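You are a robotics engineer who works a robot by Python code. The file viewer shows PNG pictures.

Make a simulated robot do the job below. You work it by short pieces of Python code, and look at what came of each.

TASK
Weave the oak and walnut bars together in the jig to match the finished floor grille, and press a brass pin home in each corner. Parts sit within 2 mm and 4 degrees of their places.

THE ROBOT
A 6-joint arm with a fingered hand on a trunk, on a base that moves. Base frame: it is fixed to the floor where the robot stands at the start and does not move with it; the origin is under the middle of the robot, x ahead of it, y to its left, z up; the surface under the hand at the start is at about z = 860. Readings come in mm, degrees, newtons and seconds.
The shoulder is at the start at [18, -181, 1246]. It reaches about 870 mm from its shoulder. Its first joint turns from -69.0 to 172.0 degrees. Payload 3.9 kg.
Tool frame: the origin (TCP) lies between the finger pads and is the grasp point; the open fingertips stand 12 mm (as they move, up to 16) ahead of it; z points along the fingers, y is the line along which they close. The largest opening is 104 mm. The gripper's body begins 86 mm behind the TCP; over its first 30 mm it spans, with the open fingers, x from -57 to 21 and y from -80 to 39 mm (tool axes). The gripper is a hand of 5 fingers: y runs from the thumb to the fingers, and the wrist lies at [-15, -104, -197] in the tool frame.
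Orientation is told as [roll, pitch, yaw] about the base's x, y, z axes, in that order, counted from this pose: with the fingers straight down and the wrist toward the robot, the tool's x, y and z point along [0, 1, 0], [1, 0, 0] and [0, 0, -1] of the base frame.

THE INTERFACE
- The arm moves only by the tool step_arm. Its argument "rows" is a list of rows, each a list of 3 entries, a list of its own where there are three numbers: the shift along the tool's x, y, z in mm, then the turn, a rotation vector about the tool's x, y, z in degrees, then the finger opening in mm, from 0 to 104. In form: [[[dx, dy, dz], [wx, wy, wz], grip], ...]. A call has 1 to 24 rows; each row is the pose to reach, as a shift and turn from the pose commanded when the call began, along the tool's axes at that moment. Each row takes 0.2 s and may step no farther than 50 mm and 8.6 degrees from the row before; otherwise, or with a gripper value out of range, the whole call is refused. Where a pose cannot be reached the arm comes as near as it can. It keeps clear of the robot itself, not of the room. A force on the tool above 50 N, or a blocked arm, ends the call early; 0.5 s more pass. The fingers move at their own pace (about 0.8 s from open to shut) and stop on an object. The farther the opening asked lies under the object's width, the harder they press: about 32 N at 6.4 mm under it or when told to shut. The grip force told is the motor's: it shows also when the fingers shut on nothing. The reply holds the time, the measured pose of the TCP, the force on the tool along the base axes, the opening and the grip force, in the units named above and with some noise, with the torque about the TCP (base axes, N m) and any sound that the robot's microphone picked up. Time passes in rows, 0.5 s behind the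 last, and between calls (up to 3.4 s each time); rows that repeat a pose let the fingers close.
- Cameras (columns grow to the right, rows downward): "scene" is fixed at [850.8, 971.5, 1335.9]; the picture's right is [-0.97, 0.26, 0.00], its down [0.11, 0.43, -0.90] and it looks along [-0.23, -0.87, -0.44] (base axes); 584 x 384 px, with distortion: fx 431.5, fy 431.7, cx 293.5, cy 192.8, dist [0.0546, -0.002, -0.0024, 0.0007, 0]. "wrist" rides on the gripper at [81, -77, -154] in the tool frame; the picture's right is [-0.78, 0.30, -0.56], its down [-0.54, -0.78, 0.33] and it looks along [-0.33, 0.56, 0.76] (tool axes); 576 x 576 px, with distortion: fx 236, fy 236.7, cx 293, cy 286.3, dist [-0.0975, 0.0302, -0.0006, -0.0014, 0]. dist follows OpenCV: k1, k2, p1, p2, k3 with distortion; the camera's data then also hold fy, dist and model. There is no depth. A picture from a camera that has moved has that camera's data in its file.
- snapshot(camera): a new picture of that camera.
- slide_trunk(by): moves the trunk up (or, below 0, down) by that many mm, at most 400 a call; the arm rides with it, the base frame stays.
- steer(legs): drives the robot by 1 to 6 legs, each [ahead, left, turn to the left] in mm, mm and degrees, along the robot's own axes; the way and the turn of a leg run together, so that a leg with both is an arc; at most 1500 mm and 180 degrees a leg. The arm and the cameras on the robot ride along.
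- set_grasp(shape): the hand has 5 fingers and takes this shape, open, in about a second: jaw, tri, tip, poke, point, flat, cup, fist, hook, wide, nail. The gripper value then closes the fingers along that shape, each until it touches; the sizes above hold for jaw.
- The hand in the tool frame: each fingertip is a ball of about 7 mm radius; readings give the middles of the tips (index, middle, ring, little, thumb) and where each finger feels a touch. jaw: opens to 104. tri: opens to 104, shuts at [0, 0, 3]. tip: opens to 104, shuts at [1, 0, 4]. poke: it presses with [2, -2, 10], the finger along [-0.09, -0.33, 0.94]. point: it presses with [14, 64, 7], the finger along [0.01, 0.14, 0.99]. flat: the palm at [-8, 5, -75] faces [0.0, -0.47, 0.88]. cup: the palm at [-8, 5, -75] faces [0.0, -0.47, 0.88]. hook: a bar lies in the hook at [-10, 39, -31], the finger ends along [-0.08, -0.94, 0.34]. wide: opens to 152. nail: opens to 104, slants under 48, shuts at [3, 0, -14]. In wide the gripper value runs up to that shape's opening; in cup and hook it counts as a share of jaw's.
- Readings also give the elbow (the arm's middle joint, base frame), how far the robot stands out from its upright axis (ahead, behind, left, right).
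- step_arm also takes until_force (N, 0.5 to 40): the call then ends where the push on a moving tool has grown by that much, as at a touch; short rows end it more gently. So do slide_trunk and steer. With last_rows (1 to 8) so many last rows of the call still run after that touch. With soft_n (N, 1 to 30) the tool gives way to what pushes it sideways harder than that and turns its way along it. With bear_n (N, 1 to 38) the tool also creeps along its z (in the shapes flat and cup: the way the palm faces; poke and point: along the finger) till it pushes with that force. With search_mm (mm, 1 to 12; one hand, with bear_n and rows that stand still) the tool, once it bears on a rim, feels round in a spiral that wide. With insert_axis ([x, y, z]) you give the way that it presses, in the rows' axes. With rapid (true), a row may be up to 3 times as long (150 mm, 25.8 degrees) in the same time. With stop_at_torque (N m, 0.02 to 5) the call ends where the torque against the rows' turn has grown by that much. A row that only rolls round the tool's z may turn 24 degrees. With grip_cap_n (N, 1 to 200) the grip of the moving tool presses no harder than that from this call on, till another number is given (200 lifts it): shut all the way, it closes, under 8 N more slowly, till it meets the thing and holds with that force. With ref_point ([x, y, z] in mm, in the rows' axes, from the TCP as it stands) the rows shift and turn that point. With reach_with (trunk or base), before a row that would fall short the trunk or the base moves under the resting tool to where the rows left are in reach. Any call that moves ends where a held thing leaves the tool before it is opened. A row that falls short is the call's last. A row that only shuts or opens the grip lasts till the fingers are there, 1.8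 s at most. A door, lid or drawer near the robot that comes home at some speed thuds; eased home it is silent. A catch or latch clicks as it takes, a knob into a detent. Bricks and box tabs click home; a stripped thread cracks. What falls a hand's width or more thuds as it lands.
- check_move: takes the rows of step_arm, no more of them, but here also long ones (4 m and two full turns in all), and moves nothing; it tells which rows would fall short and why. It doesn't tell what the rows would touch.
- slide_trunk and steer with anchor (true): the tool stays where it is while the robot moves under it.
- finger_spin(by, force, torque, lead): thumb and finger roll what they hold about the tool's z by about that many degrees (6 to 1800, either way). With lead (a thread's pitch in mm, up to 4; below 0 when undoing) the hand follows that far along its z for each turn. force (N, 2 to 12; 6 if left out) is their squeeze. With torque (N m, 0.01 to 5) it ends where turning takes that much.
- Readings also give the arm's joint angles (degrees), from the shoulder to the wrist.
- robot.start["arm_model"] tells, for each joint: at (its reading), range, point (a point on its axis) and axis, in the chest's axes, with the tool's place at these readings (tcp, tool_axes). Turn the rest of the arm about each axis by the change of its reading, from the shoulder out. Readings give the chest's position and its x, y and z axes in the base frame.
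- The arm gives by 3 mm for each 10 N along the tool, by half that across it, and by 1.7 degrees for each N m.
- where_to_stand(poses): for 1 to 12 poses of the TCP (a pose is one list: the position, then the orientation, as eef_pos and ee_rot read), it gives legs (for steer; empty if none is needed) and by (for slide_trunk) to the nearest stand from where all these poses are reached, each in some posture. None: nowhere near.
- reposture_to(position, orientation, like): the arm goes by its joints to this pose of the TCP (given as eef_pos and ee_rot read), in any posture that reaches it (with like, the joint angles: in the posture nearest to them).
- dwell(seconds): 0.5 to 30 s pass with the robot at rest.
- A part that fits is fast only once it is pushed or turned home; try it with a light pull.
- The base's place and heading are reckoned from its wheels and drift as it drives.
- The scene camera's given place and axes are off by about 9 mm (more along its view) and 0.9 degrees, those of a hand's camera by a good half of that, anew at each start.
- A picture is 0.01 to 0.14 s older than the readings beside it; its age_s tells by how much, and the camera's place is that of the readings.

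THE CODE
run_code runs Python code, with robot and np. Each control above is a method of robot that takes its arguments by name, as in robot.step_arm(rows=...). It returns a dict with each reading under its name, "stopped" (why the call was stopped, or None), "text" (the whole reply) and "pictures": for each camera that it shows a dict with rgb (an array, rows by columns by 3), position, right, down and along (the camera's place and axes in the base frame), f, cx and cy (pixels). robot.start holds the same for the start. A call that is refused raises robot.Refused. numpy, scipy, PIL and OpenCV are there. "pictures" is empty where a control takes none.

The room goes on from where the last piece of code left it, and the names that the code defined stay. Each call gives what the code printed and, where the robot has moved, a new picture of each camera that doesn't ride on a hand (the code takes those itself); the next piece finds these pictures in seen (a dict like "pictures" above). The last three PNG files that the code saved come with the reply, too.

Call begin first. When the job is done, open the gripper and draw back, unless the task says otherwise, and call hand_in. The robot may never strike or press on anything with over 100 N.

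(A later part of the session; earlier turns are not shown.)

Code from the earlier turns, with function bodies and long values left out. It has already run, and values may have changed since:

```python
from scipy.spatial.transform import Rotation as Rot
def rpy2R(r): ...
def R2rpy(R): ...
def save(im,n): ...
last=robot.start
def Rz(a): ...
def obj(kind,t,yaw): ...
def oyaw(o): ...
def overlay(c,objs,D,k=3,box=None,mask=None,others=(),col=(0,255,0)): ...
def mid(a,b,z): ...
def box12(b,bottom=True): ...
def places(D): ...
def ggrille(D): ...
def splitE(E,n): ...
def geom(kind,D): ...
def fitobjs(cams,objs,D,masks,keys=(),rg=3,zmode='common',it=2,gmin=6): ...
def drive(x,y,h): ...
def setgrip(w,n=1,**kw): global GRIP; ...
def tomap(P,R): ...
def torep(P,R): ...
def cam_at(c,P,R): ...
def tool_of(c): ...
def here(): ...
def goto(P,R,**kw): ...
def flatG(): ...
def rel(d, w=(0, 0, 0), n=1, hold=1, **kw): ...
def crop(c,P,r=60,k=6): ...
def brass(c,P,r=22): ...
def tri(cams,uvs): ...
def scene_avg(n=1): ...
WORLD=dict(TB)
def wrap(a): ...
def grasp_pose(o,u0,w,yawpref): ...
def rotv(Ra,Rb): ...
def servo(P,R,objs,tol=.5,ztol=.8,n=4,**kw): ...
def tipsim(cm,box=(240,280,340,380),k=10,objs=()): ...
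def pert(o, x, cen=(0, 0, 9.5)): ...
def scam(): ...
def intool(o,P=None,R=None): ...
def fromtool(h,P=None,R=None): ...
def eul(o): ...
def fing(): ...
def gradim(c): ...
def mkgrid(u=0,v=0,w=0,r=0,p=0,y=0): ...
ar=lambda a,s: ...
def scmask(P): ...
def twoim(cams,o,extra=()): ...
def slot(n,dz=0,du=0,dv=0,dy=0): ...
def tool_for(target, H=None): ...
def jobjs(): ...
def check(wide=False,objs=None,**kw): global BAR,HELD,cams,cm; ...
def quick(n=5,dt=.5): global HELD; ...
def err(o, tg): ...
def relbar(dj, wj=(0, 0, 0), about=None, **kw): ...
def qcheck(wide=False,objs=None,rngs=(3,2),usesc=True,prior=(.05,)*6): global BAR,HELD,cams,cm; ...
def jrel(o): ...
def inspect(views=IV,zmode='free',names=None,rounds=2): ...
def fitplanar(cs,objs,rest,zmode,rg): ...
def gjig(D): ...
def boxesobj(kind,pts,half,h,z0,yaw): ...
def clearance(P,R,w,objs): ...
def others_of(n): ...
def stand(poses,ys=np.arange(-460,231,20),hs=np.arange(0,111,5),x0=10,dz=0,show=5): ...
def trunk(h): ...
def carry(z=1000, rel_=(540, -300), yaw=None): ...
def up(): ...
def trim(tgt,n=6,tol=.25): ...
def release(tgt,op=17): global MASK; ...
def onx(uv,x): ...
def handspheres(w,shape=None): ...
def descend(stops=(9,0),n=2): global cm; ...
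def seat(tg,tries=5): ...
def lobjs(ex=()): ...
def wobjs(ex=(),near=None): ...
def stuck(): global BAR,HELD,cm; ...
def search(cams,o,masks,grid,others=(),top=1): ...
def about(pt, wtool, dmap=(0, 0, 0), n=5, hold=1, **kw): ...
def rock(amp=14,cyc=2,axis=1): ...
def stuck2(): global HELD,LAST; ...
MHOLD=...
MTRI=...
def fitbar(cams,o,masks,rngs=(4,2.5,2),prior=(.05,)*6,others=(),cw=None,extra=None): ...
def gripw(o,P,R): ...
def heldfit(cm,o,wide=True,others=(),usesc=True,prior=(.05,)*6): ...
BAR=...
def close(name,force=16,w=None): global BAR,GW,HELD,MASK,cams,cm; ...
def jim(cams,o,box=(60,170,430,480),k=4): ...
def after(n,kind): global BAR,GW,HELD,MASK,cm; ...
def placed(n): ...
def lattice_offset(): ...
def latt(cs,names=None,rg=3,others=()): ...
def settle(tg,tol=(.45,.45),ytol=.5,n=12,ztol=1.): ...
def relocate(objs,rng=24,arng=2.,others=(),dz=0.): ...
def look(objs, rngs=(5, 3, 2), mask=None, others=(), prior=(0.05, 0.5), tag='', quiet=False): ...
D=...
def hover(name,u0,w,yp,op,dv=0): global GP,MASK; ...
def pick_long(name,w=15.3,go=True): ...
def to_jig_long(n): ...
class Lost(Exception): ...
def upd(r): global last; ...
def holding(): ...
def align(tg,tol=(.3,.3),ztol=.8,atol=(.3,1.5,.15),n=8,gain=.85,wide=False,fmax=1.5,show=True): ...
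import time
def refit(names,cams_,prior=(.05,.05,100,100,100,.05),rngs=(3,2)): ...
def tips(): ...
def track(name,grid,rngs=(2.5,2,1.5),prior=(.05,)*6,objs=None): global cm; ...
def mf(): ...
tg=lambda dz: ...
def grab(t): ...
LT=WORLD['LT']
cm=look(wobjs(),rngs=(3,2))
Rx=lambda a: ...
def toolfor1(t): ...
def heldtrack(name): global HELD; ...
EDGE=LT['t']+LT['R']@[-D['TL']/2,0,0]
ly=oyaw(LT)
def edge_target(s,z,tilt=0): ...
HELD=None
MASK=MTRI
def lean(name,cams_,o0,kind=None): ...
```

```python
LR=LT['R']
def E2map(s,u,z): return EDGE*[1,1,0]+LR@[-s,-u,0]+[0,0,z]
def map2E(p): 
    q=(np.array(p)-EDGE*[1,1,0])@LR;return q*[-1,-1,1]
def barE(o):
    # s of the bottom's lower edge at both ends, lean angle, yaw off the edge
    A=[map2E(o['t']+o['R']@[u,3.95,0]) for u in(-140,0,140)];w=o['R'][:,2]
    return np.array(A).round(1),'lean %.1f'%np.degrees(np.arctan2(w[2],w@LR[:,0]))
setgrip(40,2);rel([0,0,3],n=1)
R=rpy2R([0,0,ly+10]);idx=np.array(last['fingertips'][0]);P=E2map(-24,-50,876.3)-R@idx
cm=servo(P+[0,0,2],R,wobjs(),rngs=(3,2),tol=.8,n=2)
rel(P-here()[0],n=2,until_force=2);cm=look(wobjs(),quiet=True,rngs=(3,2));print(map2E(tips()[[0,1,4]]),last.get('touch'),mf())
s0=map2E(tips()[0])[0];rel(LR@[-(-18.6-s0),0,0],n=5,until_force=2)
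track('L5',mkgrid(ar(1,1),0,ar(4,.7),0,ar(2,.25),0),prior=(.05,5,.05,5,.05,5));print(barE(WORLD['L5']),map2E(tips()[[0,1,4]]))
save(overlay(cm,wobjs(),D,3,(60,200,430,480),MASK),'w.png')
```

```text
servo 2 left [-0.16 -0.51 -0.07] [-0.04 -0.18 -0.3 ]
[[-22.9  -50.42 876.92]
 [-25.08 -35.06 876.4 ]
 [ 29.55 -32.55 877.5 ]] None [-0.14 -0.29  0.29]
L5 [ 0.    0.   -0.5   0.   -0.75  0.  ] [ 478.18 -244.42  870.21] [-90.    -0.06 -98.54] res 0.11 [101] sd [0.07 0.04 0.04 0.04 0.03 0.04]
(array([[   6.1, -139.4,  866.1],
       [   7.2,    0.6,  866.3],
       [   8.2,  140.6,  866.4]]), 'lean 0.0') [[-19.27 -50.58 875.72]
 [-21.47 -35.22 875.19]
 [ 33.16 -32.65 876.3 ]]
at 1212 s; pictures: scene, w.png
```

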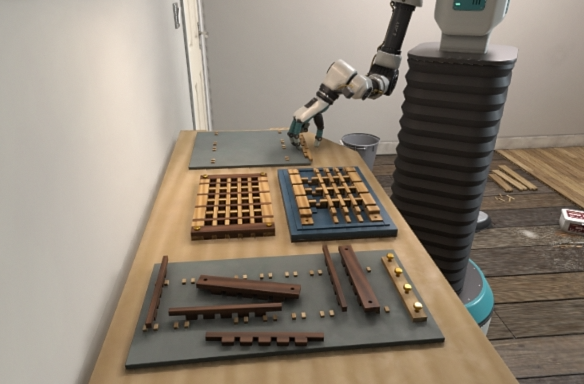

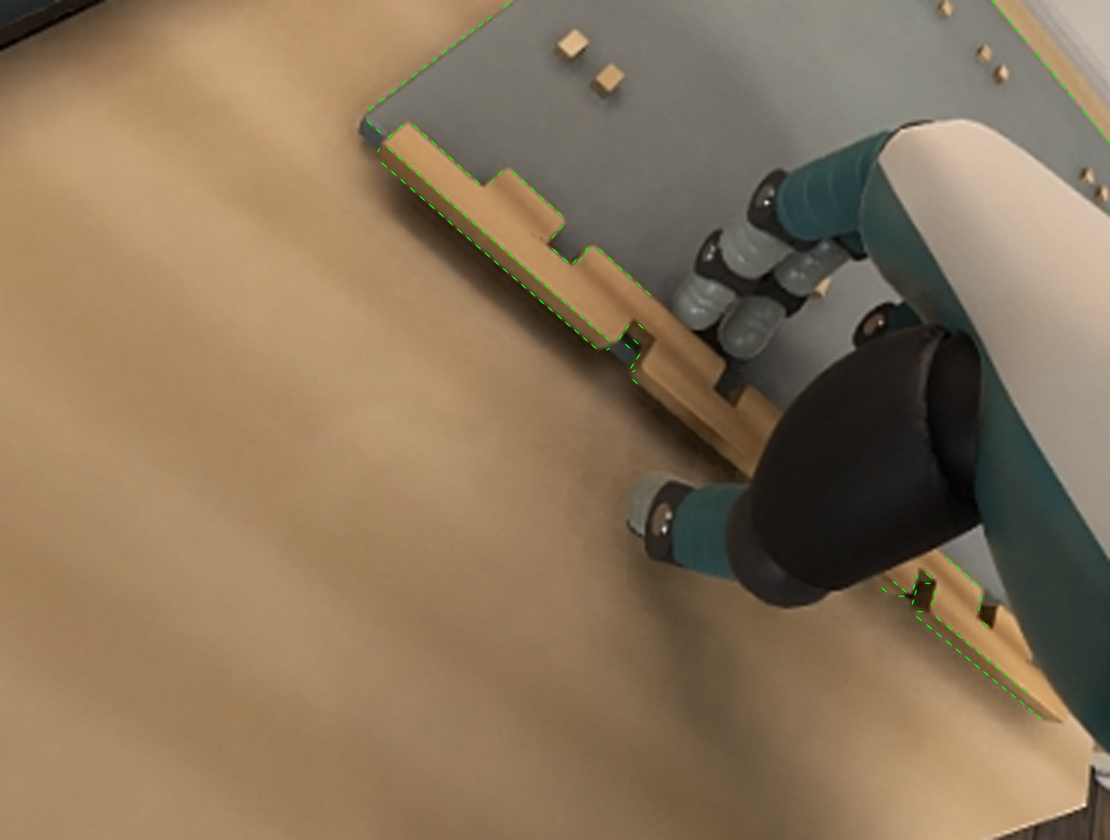

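```python
def leantrack(name,phis=np.arange(0,95,6.)):
    # search the lean angle about the bar's lower bottom edge, for a bar on the step or on the table
    global cm
    cm=look(wobjs([name]),rngs=(3,2),others=[WORLD[name]],quiet=True);best=None
    for ph in phis:
        Rb=Rz(ly-90)@Rx(-90+ph);zA=max(859.3,866.3-9*np.sin(np.radians(ph)));sA=9*np.cos(np.radians(ph)) if zA>859.3 else 7
        A=E2map(sA,0,zA);o=obj('Ln',A-Rb@[0,3.95,0],Rb)
        for ds in np.arange(-4,7,1.):
            for dy in (-1,-.5,0,.5,1):
                q=dict(o,t=o['t']+LR@[-ds,0,0],R=Rz(dy)@o['R']);r=search([cm],q,[MASK],mkgrid(ar(1,1)),wobjs([name]))
                if best is None or r[2]>best[2]: best=r
    o,x,e,n_,sd=fitbar([cm],best[0],[MASK],(2.5,2,1.5),(.05,.3,.3,.05,.5,.1),others=wobjs([name]));WORLD[name]=o
    print(barE(o),'res %.2f'%e,n_);print('tips',map2E(tips()[[0,1,4]]).round(1).tolist(),last.get('touch'),mf())
rel(LR@[2.5,0,1.],n=1)
R=rpy2R([0,0,ly+3]);idx=np.array(last['fingertips'][0]);P=E2map(-21.5,-9,876.3)-R@idx
rel(P+[0,0,1]-here()[0],rotv(here()[1],R),n=5)
cm=servo(P,R,wobjs(),rngs=(3,2),tol=.8,n=1)
s0=map2E(tips()[0])[0];rel(LR@[-(-18.-s0),0,0],n=6,until_force=2)
t0=time.time();leantrack('L5',np.array([0,12,24,36,44,52,60,90.]));print(time.time()-t0)
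save(overlay(cm,wobjs(),D,3,(60,200,430,480),MASK),'w.png')
```

```text
servo 1 left [ 0.42  0.19 -0.97] [ 0.02 -0.15 -0.  ]
(array([[   6. , -139.7,  865.3],
       [   7.2,    0.2,  866.1],
       [   8.4,  140.2,  866.9]]), 'lean -0.1') res 0.06 [119]
tips [[-17.8, -10.3, 875.6], [-18.5, 6.8, 876.1], [36.0, 2.4, 877.1]] None [ 0.24 -0.36  0.13]
4.936943054199219
at 1217 s; pictures: scene, w.png
```

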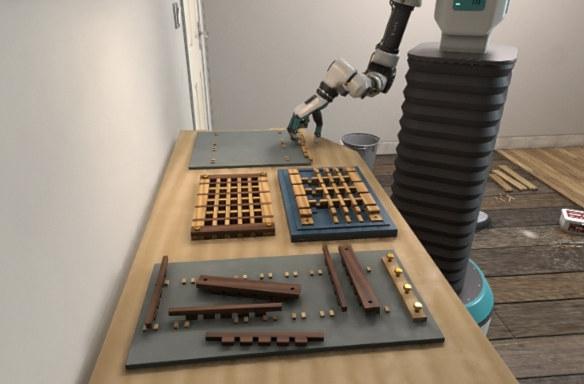

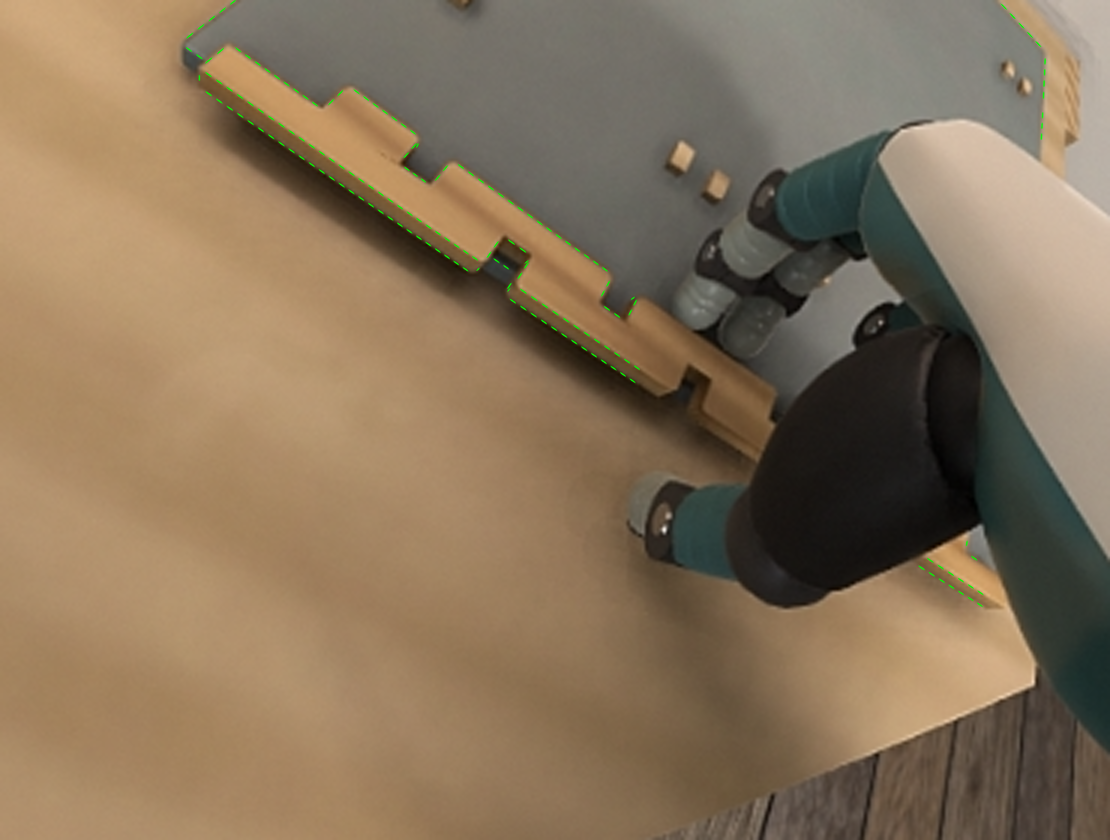

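```python
rel(LR@[-1.6,0,.2],n=4,until_force=2)
leantrack('L5',np.array([0,12,24,36,44,52,60,90.]))
save(overlay(cm,wobjs(),D,3,(60,200,430,480),MASK),'w.png')
```

```text
(array([[   6.8, -139.8,  864.3],
       [   7.5,    0.2,  864.9],
       [   8.3,  140.2,  865.5]]), 'lean 7.0') res 0.09 [119]
tips [[-16.7, -11.0, 874.4], [-17.4, 6.2, 874.9], [37.1, 1.7, 875.9]] None [-0.12 -0.14  0.15]
at 1219 s; pictures: scene, w.png
```

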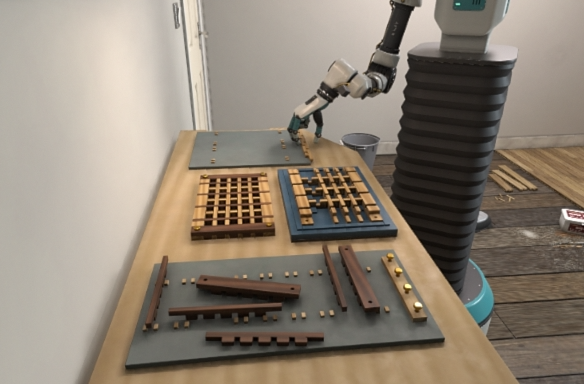

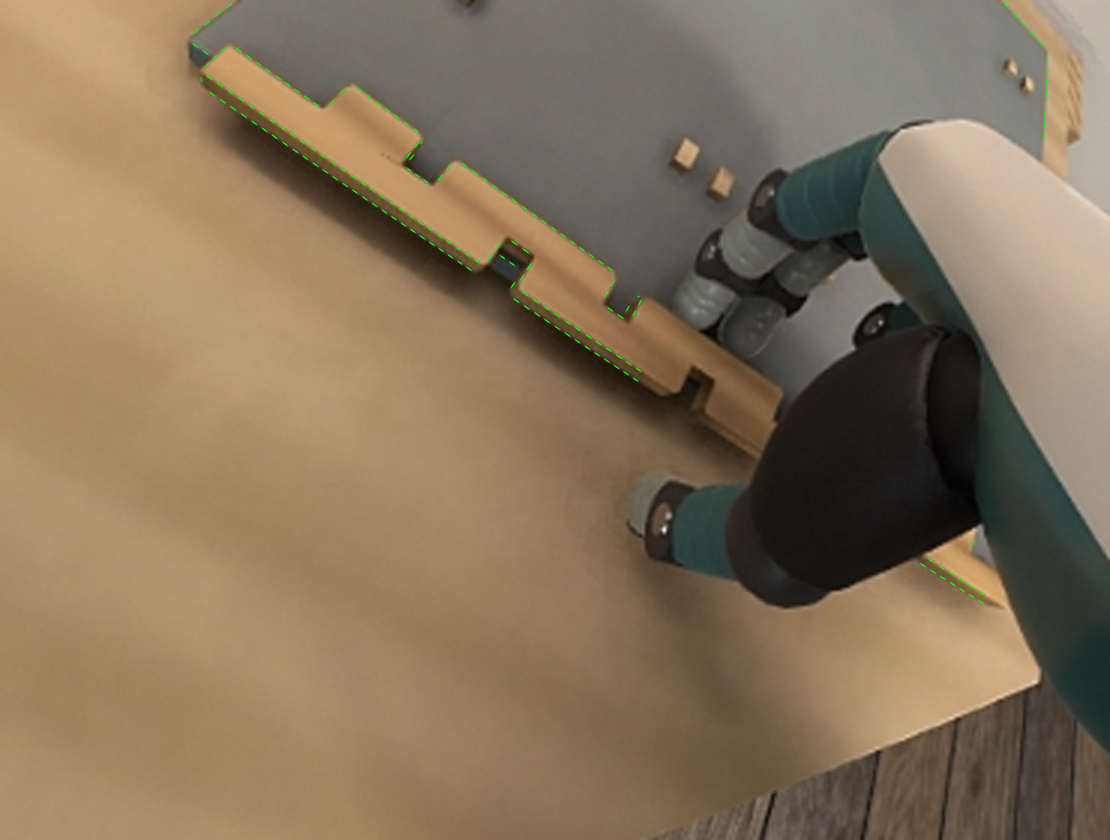

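```python
rel(LR@[-1.4,0,.4],n=4,until_force=2)
leantrack('L5',np.array([0,12,24,36,44,52,60,90.]))
save(overlay(cm,wobjs(),D,3,(60,200,430,480),MASK),'w.png')
```

```text
(array([[   7. , -139.8,  856.6],
       [   7.5,    0.2,  856.9],
       [   7.9,  140.2,  857.2]]), 'lean 90.0') res 0.13 [131]
tips [[-15.3, -11.2, 875.9], [-16.0, 6.0, 876.5], [38.5, 1.5, 877.5]] None [-0.08  0.16 -0.05]
at 1221 s; pictures: scene, w.png
```

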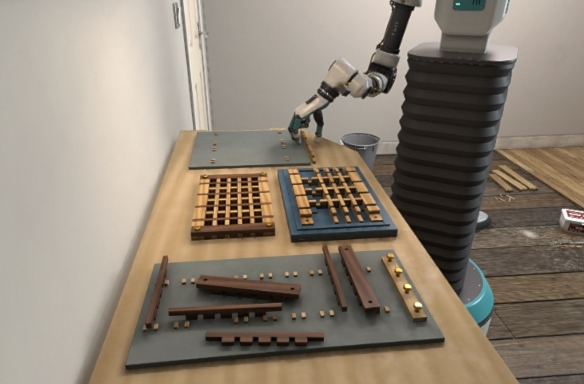

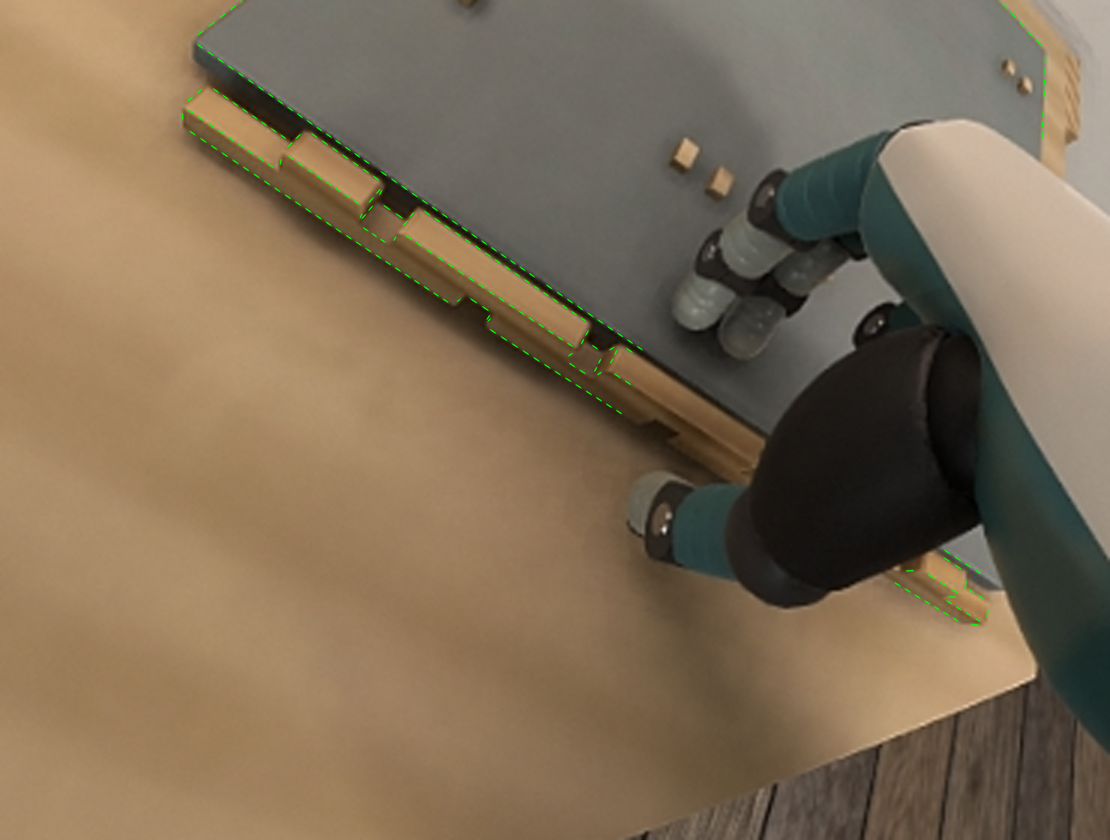

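```python
rel([0,0,25],n=4);ca=look(wobjs(),rngs=(3,2))
goto([490,-240,915],25);cb=look(wobjs(),rngs=(4,3,2))
goto([475,-262,910],-25);cc=look(wobjs(),rngs=(4,3,2));cm=cc
o=WORLD['L5'];WORLD['L5']=obj('Ln',[*o['t'][:2],858],oyaw(o))
refit(['L5'],[ca,cb,cc],(.05,.05,.05,100,100,.05));print(barE(WORLD['L5']))
save(overlay(cb,wobjs(),D,3,(60,200,430,480),MASK),'w.png')
```

```text
look 572 tool [ 474.12 -244.32  904.09] [-0.13  0.11 -5.1 ] shift [1.12 0.8  1.2 ] res 0.08 n 165 
look 573 tool [ 489.42 -239.43  915.96] [-0.05 -0.19 24.83] shift [-1.63 -1.57 -1.46] res 0.10 n 217 
look 574 tool [ 475.33 -261.44  910.06] [  0.33   0.15 -24.99] shift [-0.3   1.08 -0.22] res 0.08 n 197 
L5 moved [ 0.07  0.06 -1.23  0.   -0.    0.11] res 0.13 [115, 176, 130] [ 474.06 -243.56  856.77] [  0.    -0.   -98.17]
(array([[   7.2, -139.7,  856.8],
       [   7.4,    0.3,  856.8],
       [   7.6,  140.3,  856.8]]), 'lean 90.0')
at 1227 s; pictures: scene, w.png
```

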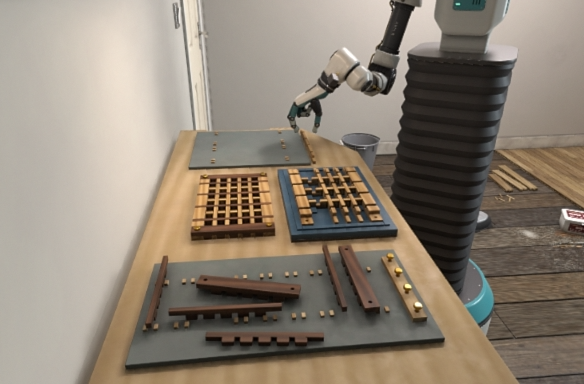

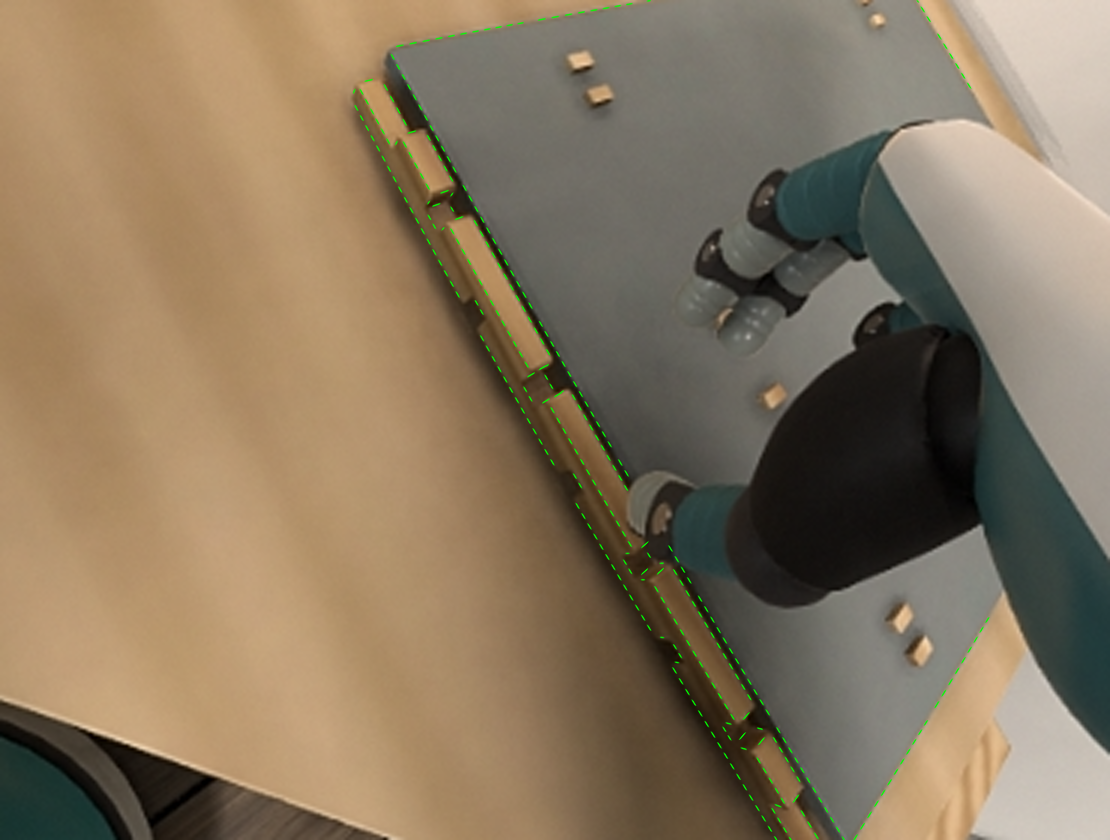

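```python
o=WORLD['L5'];P,R=grasp_pose(o,0,18,-8);print(P,R2rpy(R))
goto(P+[0,0,22],R,grip=14)
cm=servo(P+[0,0,10],R,wobjs(),rngs=(3,2),tol=.5,n=4)
refit(['L5'],[cm]);print(map2E(tips()[[0,1,4]]))
rel([0,0,-8],n=6,until_force=2)
cm=servo(P+[0,0,1.5],R,wobjs(),rngs=(3,2),tol=.5,n=3);print(map2E(tips()[[0,1,4]]),last.get('touch'),mf())
save(overlay(cm,wobjs(),D,3,(60,200,430,480),MASK),'w.png')
```

```text
[ 474.06 -243.56  878.37] [ 0.    0.   -8.17]
servo 4 left [-0.03  0.85 -0.34] [ 0.12 -0.11 -0.04]
L5 moved [ 0.   -0.05 -0.    0.   -0.   -0.  ] res 0.13 [128] [ 474.01 -243.55  856.77] [  0.    -0.   -98.18]
[[ -3.3   -6.34 884.86]
 [ -2.69  10.96 884.5 ]
 [ 26.01   1.74 886.03]]
servo 3 left [ 0.1  -0.7   0.34] [ 0.05 -0.23 -0.04]
[[ -2.94  -7.87 875.67]
 [ -2.33   9.44 875.29]
 [ 26.36   0.22 876.89]] None [ 0.29  0.11 -0.48]
at 1238 s; pictures: scene, w.png
```

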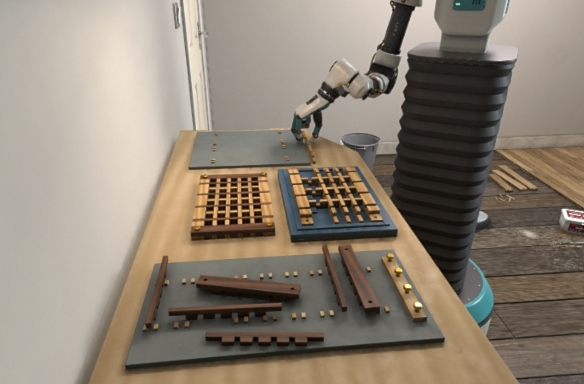

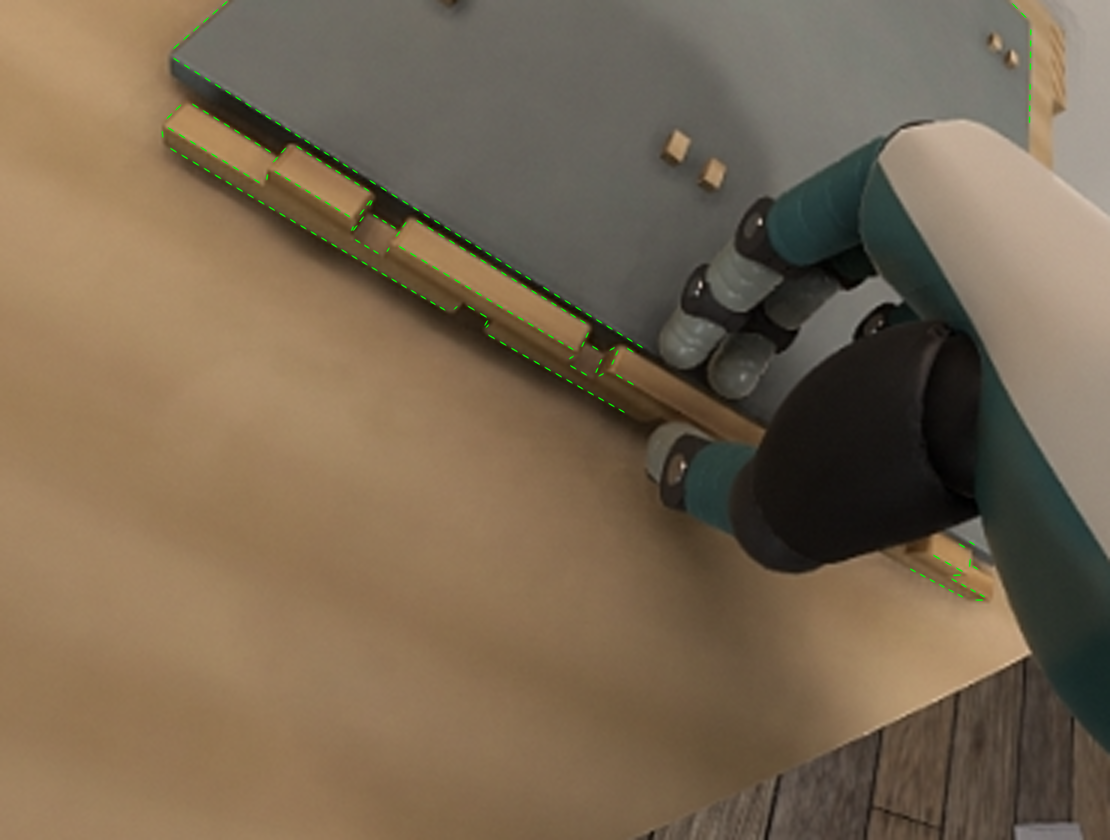

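```python
about([0,14,4],[-3.2*np.sign(1),0,0],n=2) if False else None
Rn=here()[1]
for sg in (1,-1):
    Rt=Rn@Rx(3.2*sg)
    if Rt[2,1]>Rn[2,1]: break
about([0,7,4],[3.2*sg,0,0],n=2)
setgrip(14,5,bear_n=1.);cm=look(wobjs(),rngs=(3,2));print(map2E(tips()[[0,1,4]]),last.get('touch'),mf(),last['stopped'])
```

```text
look 584 tool [ 473.55 -243.79  877.6 ] [ 0.06 -2.99 -8.11] shift [-0.81 -0.63 -0.43] res 0.09 n 166 
[[ -2.58  -9.   873.96]
 [ -2.27  10.4  874.12]
 [ 26.47   1.2  874.13]] [[7.1, 15.3, 11.3], None, None, None, None] [ 0.24 -0.11  0.55] None
at 1240 s; pictures: scene
```

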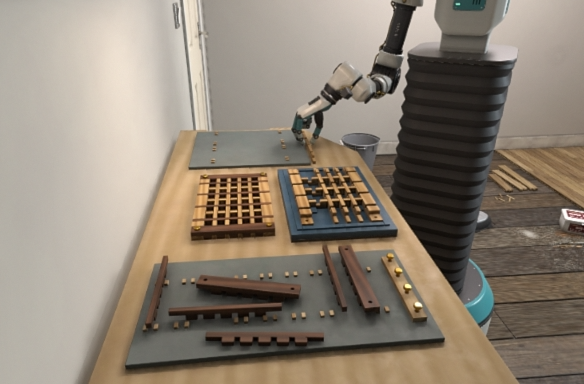

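```python
setgrip(0,grip_cap_n=3);fing();MASK=MHOLD
track('L5',mkgrid(ar(1,1),ar(3,.7),0,ar(12,4),0,ar(2,.5)),prior=(.05,.05,1,.05,1,.05));print(barE(WORLD['L5']),map2E(tips()[[0,1,4]]))
save(overlay(cm,wobjs(),D,3,(60,200,430,480),MASK),'w.png')
```

```text
w 2.7 ff 2.4 [[9.2, 7.1, 4.7], [-9.0, 8.0, 4.0], [-0.1, -11.8, 2.7]] [[10.2, 2.4, 3.9], [-8.8, 3.0, 4.2], None, None, [-0.1, -6.0, 2.4]] F [0.3, -0.4, 1.0]
L5 [ 0.   2.6  0.  -4.   0.   1. ] [ 475.51 -244.01  856.75] [ -6.31   0.18 -96.96] res 0.45 [106] sd [0.11 0.11 0.16 0.3  0.11 0.08]
(array([[   8.7, -139.5,  856.8],
       [   5.9,    0.5,  856.3],
       [   3.1,  140.4,  855.9]]), 'lean 83.7') [[  4.42  -8.82 873.04]
 [  3.57   9.38 873.78]
 [ 23.41   0.46 874.03]]
at 1242 s; pictures: scene, w.png
```

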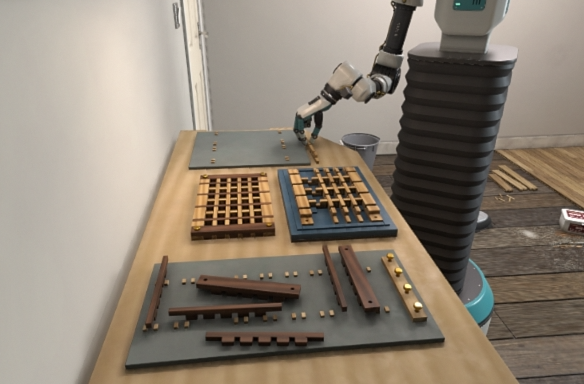

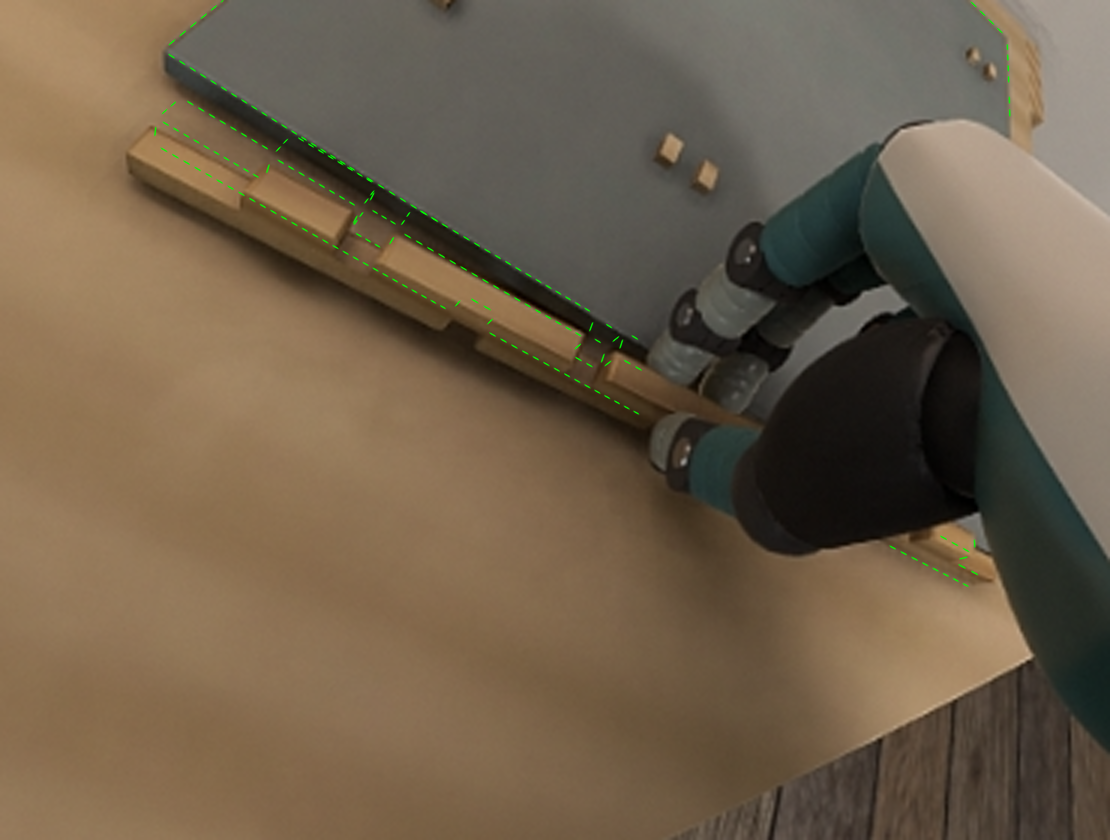

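```python
rel(LR@[-16,0,.4],n=10,until_force=4);fing()
c=(tips()[0]+tips()[1])/4+tips()[4]/2
WORLD['L5']=obj('Ln',[c[0],c[1],856.8],-95)
track('L5',mkgrid(ar(3,1),ar(4,.7),0,ar(12,4),0,ar(5,.5)),prior=(.05,.05,1,.05,1,.05));print(barE(WORLD['L5']),map2E(tips()[[0,1,4]]))
save(overlay(cm,wobjs(),D,3,(40,200,430,480),MASK),'w.png')
```

```text
w 3.3 ff 2.5 [[9.2, 7.1, 5.1], [-8.1, 7.8, 4.0], [1.2, -11.9, 2.8]] [[8.9, 1.5, 4.1], [-8.6, 2.5, 4.0], None, None, [1.0, -6.1, 3.3]] F [-0.1, -0.1, 0.3]
L5 [-1.   2.3  0.   0.   0.  -4.5] [ 457.51 -240.39  856.74] [  1.15  -0.23 -99.67] res 0.15 [140] sd [0.07 0.06 0.12 0.14 0.08 0.04]
(array([[  20.4, -140.3,  856.3],
       [  24.2,   -0.4,  856.8],
       [  28.1,  139.6,  857.4]]), 'lean 91.1') [[ 19.81  -9.14 872.59]
 [ 19.18   8.16 873.73]
 [ 38.91  -1.15 873.9 ]]
at 1245 s; pictures: scene, w.png
```

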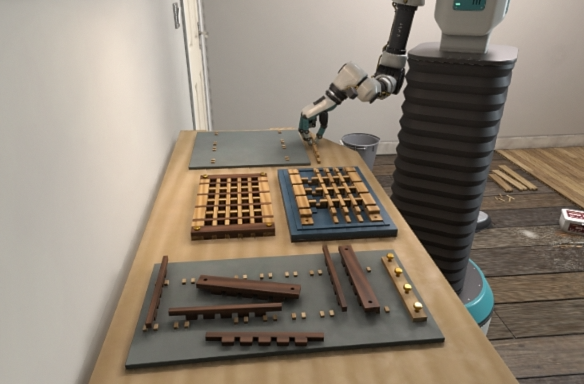

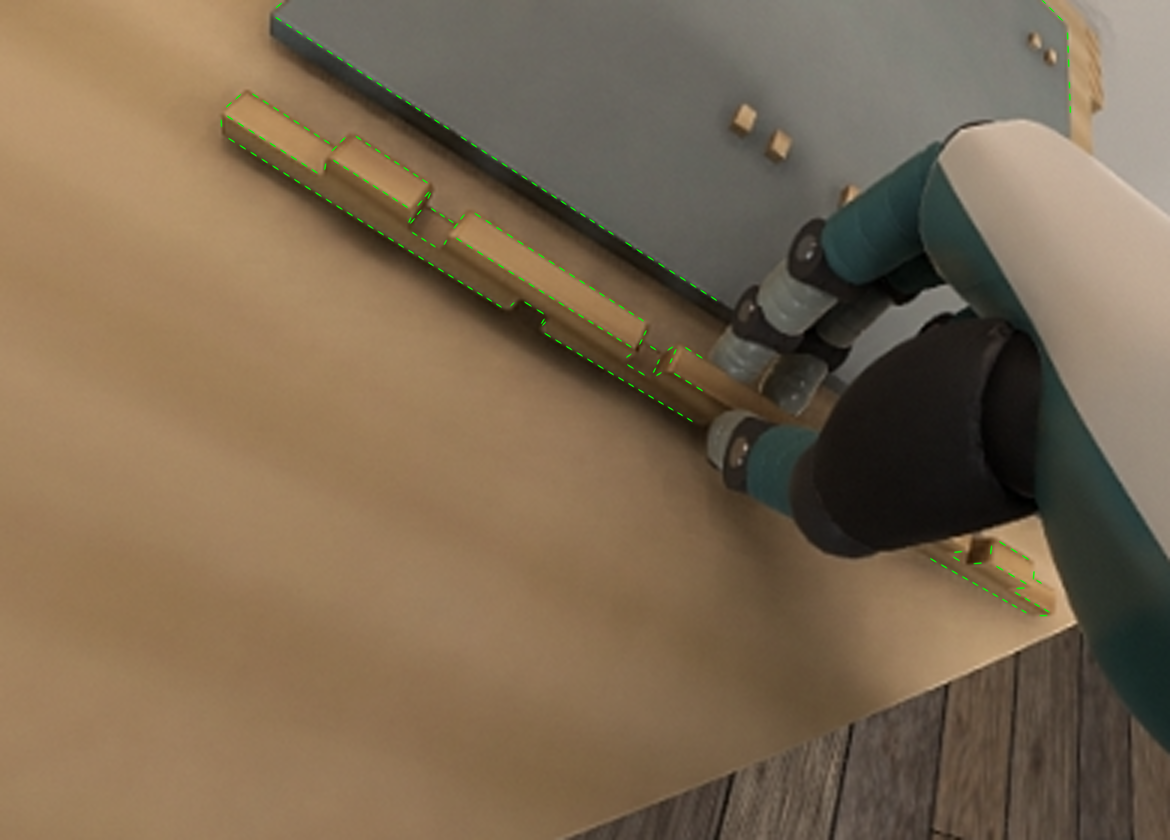

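```python
setgrip(16,2);MASK=MTRI
track('L5',mkgrid(ar(1,1),ar(3,.7),0,0,0,ar(4,.5)),prior=(.05,.05,1,1,1,.05));o=WORLD['L5'];WORLD['L5']=o=obj('Ln',[*o['t'][:2],856.8],oyaw(o))
P,R=grasp_pose(o,0,14.0,-8);R=R@Rx(2.5*sg)
cm=servo(P,R,wobjs(),rngs=(3,2),tol=.6,ztol=.5,n=5);print(map2E(tips()[[0,1,4]]),last.get('touch'),mf())
close('L5',16)
rel([0,0,9],n=6);print(mf())
upd(robot.dwell(seconds=1.));qcheck(True,objs=wobjs(),usesc=False);print(HELD['t'],eul(HELD));fing()
save(overlay(cm,[BAR]+wobjs(),D,3,(40,170,430,500),MASK),'w.png')
```

```text
L5 [ 0.  -0.2  0.   0.   0.   0. ] [ 457.51 -240.32  856.76] [  0.88  -0.27 -99.7 ] res 0.13 [130] sd [0.07 0.06 0.13 0.12 0.09 0.04]
servo 5 left [ 1.4  -0.34  0.41] [ 0.28  0.09 -0.28]
[[ 14.18  -9.44 871.05]
 [ 15.44   7.74 870.38]
 [ 45.79  -1.16 870.64]] None [-0.15 -0.01  0.03]
w 2.8 ff 3.0 [[8.9, 6.7, 4.2], [-9.1, 8.8, 3.9], [-0.6, -11.1, 3.2]] [[8.7, 1.9, 3.8], [-10.3, 2.5, 3.4], None, None, [-0.5, -4.5, 3.4]] F [0.1, 0.5, 0.0]
w 1.5 ff 15.4 [[9.5, 6.8, 4.4], [-8.2, 7.5, 4.4], [0.1, -10.5, 3.3]] [[8.0, 2.5, 3.7], [-8.2, 4.1, 3.5], None, None, [-0.1, -5.2, 2.7]] F [-0.1, 0.4, 0.1]
bar [ 455.79 -240.51  856.69] [ -0.48  -0.65 -93.58] res 0.15 [127] sd [0.06 0.09 0.18 0.13 0.16 0.08] w 13.7
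was [ 457.51 -240.32  856.8 ] [  0.    0.  -99.7] held [-0.36 -1.29 17.24] [176.91   0.15 174.18]
[ 1.1 -0.2  0.4]
[ 0.43 -1.49 17.11] [175.37  -1.24 177.36]
w 1.5 ff 16.2 [[10.1, 7.2, 5.1], [-9.2, 7.9, 3.0], [1.1, -10.4, 3.9]] [[10.2, 3.6, 4.7], [-8.9, 4.3, 4.2], None, None, [1.2, -5.1, 3.1]] F [0.0, 0.0, -0.8]
at 1259 s; pictures: scene, w.png
```

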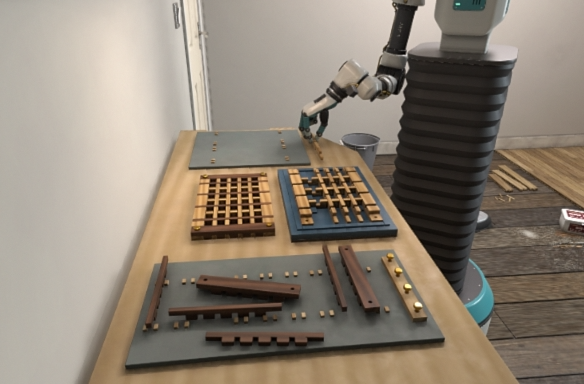

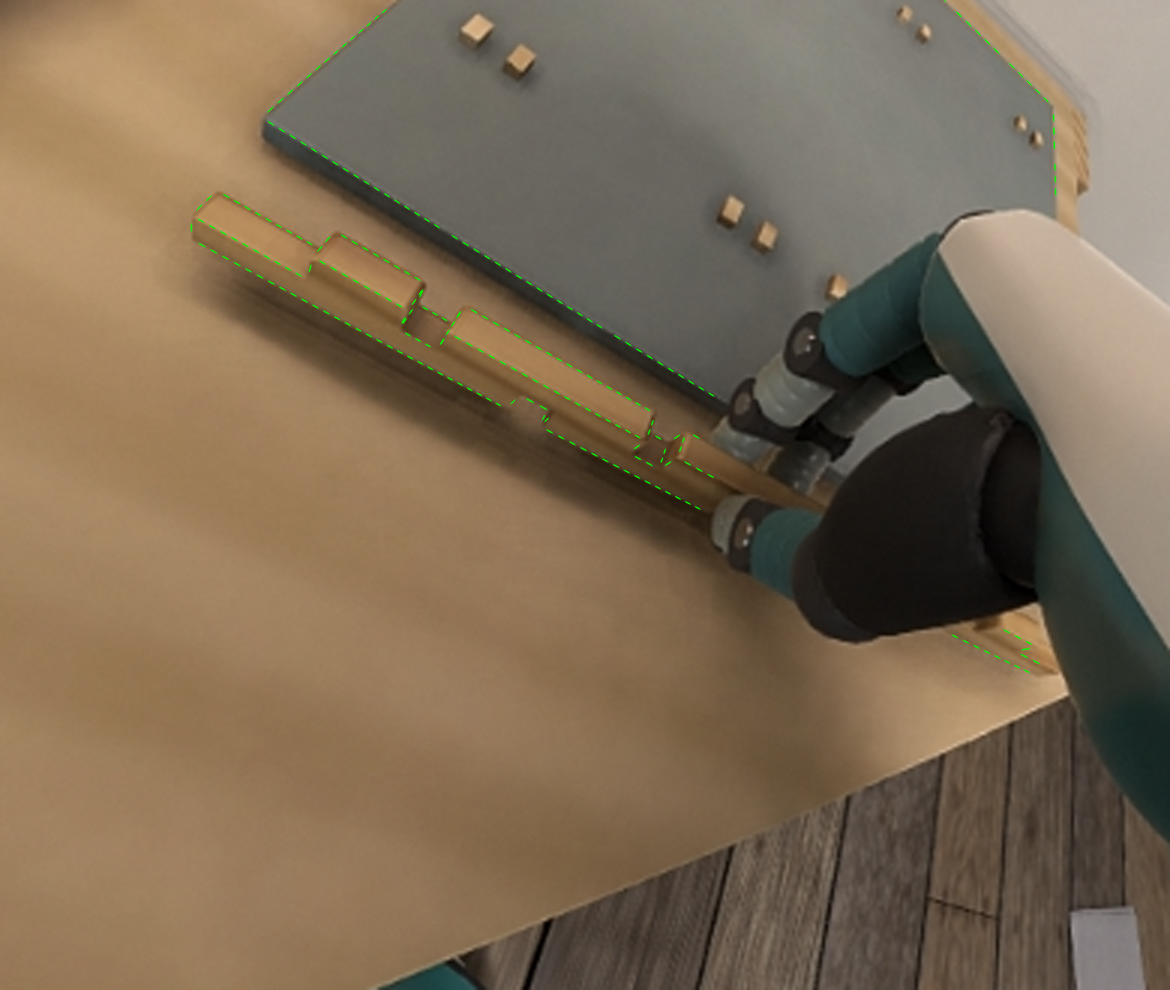

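```python
rel([0,0,20],n=5)
n='Ln0'; to_jig_long(n); du,dv=lattice_offset(); dv=-.2; print(du,dv)
tg=lambda dz:slot(n,dz,du,dv)
align(tg(26),tol=.7,ztol=1.5,atol=(.4,2.5,.4),n=5,wide=True)
ok=align(tg(22),tol=.5,ztol=1.2,atol=(.4,2.5,.35),n=5,wide=True)
print(ok,HELD['t'],eul(HELD));fing()
save(overlay(cm,[BAR]+jobjs(),D,3,(40,170,430,500),MASK),'w.png')
```

```text
base [-60.8, 90.5, 40.8] None [586.0, 310.0, 284.0, 364.0]
relocate [0.  4.5 0.  0. ] score 4.09 next 3.48
look 597 tool [567.89 129.27 964.78] [-1.21 -4.42 -9.75] shift [ 0.67 -0.3   1.58] res 0.13 n 1019 
look 598 tool [567.85 129.27 964.75] [-1.21 -4.42 -9.75] shift [-0.04 -0.   -0.03] res 0.13 n 1016 
bar [567.27 127.77 947.67] [ -0.42  -1.84 -96.77] res 0.13 [127, 8] sd [0.06 0.08 0.15 0.13 0.11 0.06] w 13.5
   held [-1.22 -1.63 17.03] [175.24   0.4  176.88]
w 1.7 ff 15.9 [[9.3, 7.2, 3.9], [-9.2, 7.3, 3.7], [-1.2, -10.1, 3.1]] [[7.3, 2.2, 3.8], [-9.7, 4.1, 3.3], None, None, [-0.6, -5.0, 3.3]] F [0.5, 0.2, -1.0]
0.002277516956487924 -0.2
0 err [ -2.76   0.17 -43.37] [-0.41 -1.84 -0.92] F [-0.07 -0.2  -0.25]
1 err [-1.5   0.06 -5.43] [ 0.6   0.12 -0.57] F [-0.31 -0.02 -0.29]
2 err [-0.52  0.23 -0.72] [0.11 0.12 0.36] F [ 0.03 -0.21 -0.08]
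0 err [-0.58  0.23 -4.72] [0.1  0.1  0.37] F [-0.11  0.3  -0.23]
1 err [ 0.21 -0.78 -1.08] [ 0.23 -0.07 -0.02] F [ 0.02  0.01 -0.2 ]
2 err [-0.61  0.57 -0.32] [ 0.19 -0.07 -0.04] F [-0.29  0.05 -0.21]
3 err [-0.43  0.7   0.57] [ 0.26 -0.1  -0.  ] F [-0.15 -0.38 -0.48]
4 err [-0.43 -0.33  0.05] [ 0.21 -0.11 -0.  ] F [-0.17  0.11 -0.39]
True [-0.97 -1.71 16.95] [175.95   0.18 176.84]
w 1.5 ff 15.9 [[8.8, 7.5, 4.6], [-9.2, 7.3, 3.7], [-1.2, -10.1, 3.1]] [[7.7, 1.8, 3.8], [-9.4, 3.0, 3.3], None, None, [-0.3, -5.2, 2.6]] F [-0.1, 0.2, -0.5]
at 1281 s; pictures: scene, w.png
```

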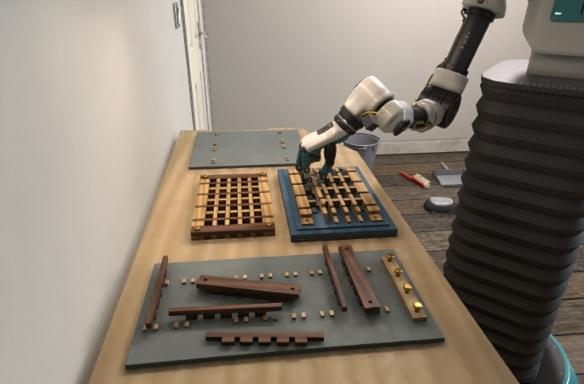

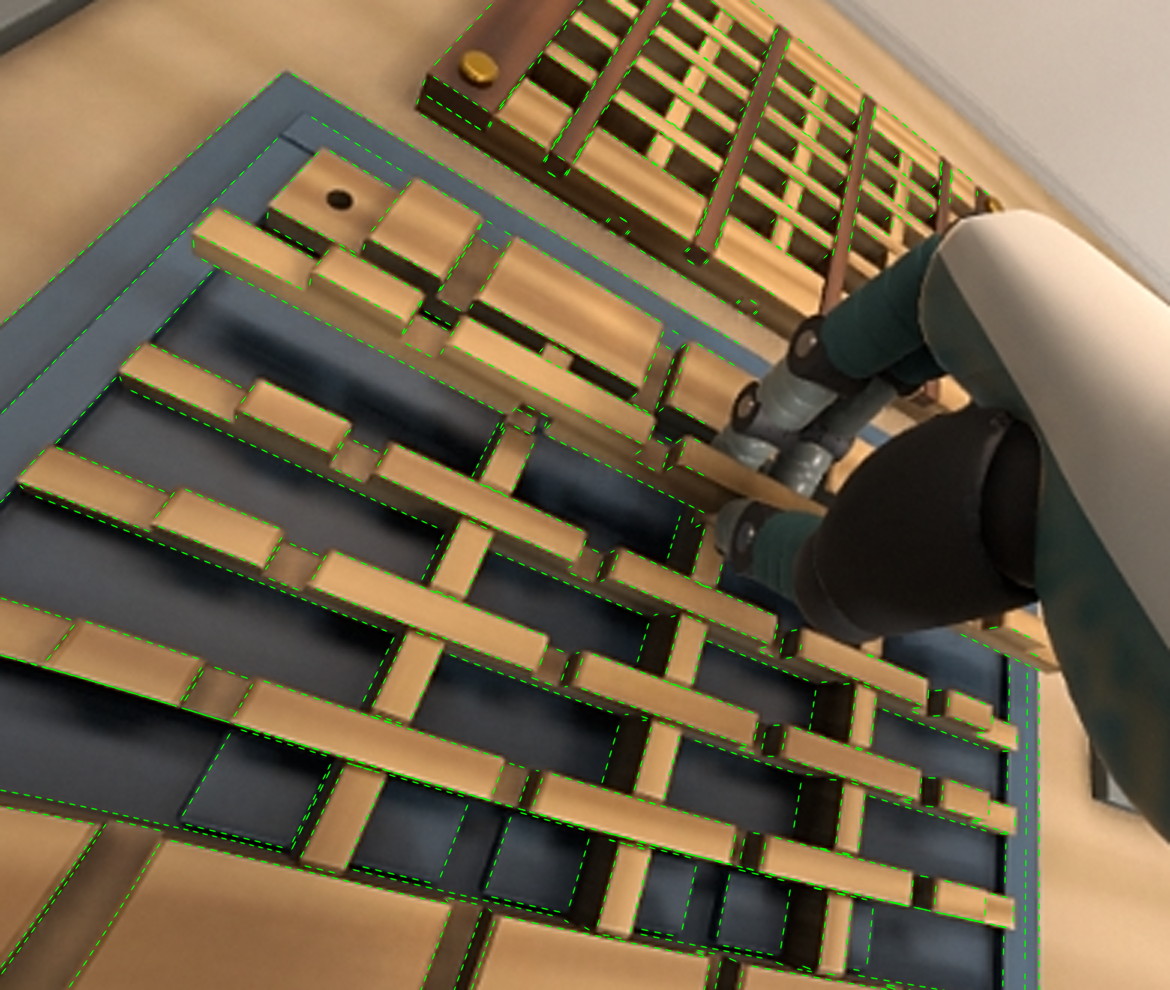

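```python
du=.15
d,w=err(BAR,tg(17.3));relbar([d[0]*.7,d[1]*.7,d[2]],until_force=2,n=4);print(last['stopped'],last['force'])
ok=settle(tg(17.),tol=(.4,.4),ytol=.35,n=14);print(ok);fing()
if ok:
    setgrip(18,2);cams=after(n,'Ln')
save(overlay(cm,[BAR]+jobjs(),D,3,(40,170,430,500),MASK),'w.png')
```

```text
None [-0.1, 1.0, 0.9]
0 err [ 0.9  -2.22 -0.7 ] [-0.08 -0.08  0.  ] F [0.35 0.49 1.05]
1 err [-0.09 -0.47  0.3 ] [ 0.01 -0.1   0.05] F [ 0.48  0.07 -0.16]
2 err [-0.23  1.09  0.  ] [0.68 1.3  0.37] F [-0.16  0.08 -0.35]
3 err [-0.23  0.22 -0.16] [0.68 1.3  0.36] F [ 0.    0.   -0.44]
4 err [-0.28  0.36  0.63] [0.52 1.29 0.13] F [-0.18  0.27  0.13]
True
w 2.0 ff 16.3 [[9.6, 6.8, 4.7], [-9.2, 7.3, 3.7], [0.8, -9.4, 3.1]] [[8.2, 3.1, 4.0], [-9.7, 3.2, 4.3], None, None, [0.0, -5.3, 3.3]] F [0.7, -0.1, 0.2]
after (array([ 0.18,  0.35, -0.08]), array([ 0.18,  0.09, -0.01])) 0.09213025444745776 [115, 7]
at 1289 s; pictures: scene, w.png
```

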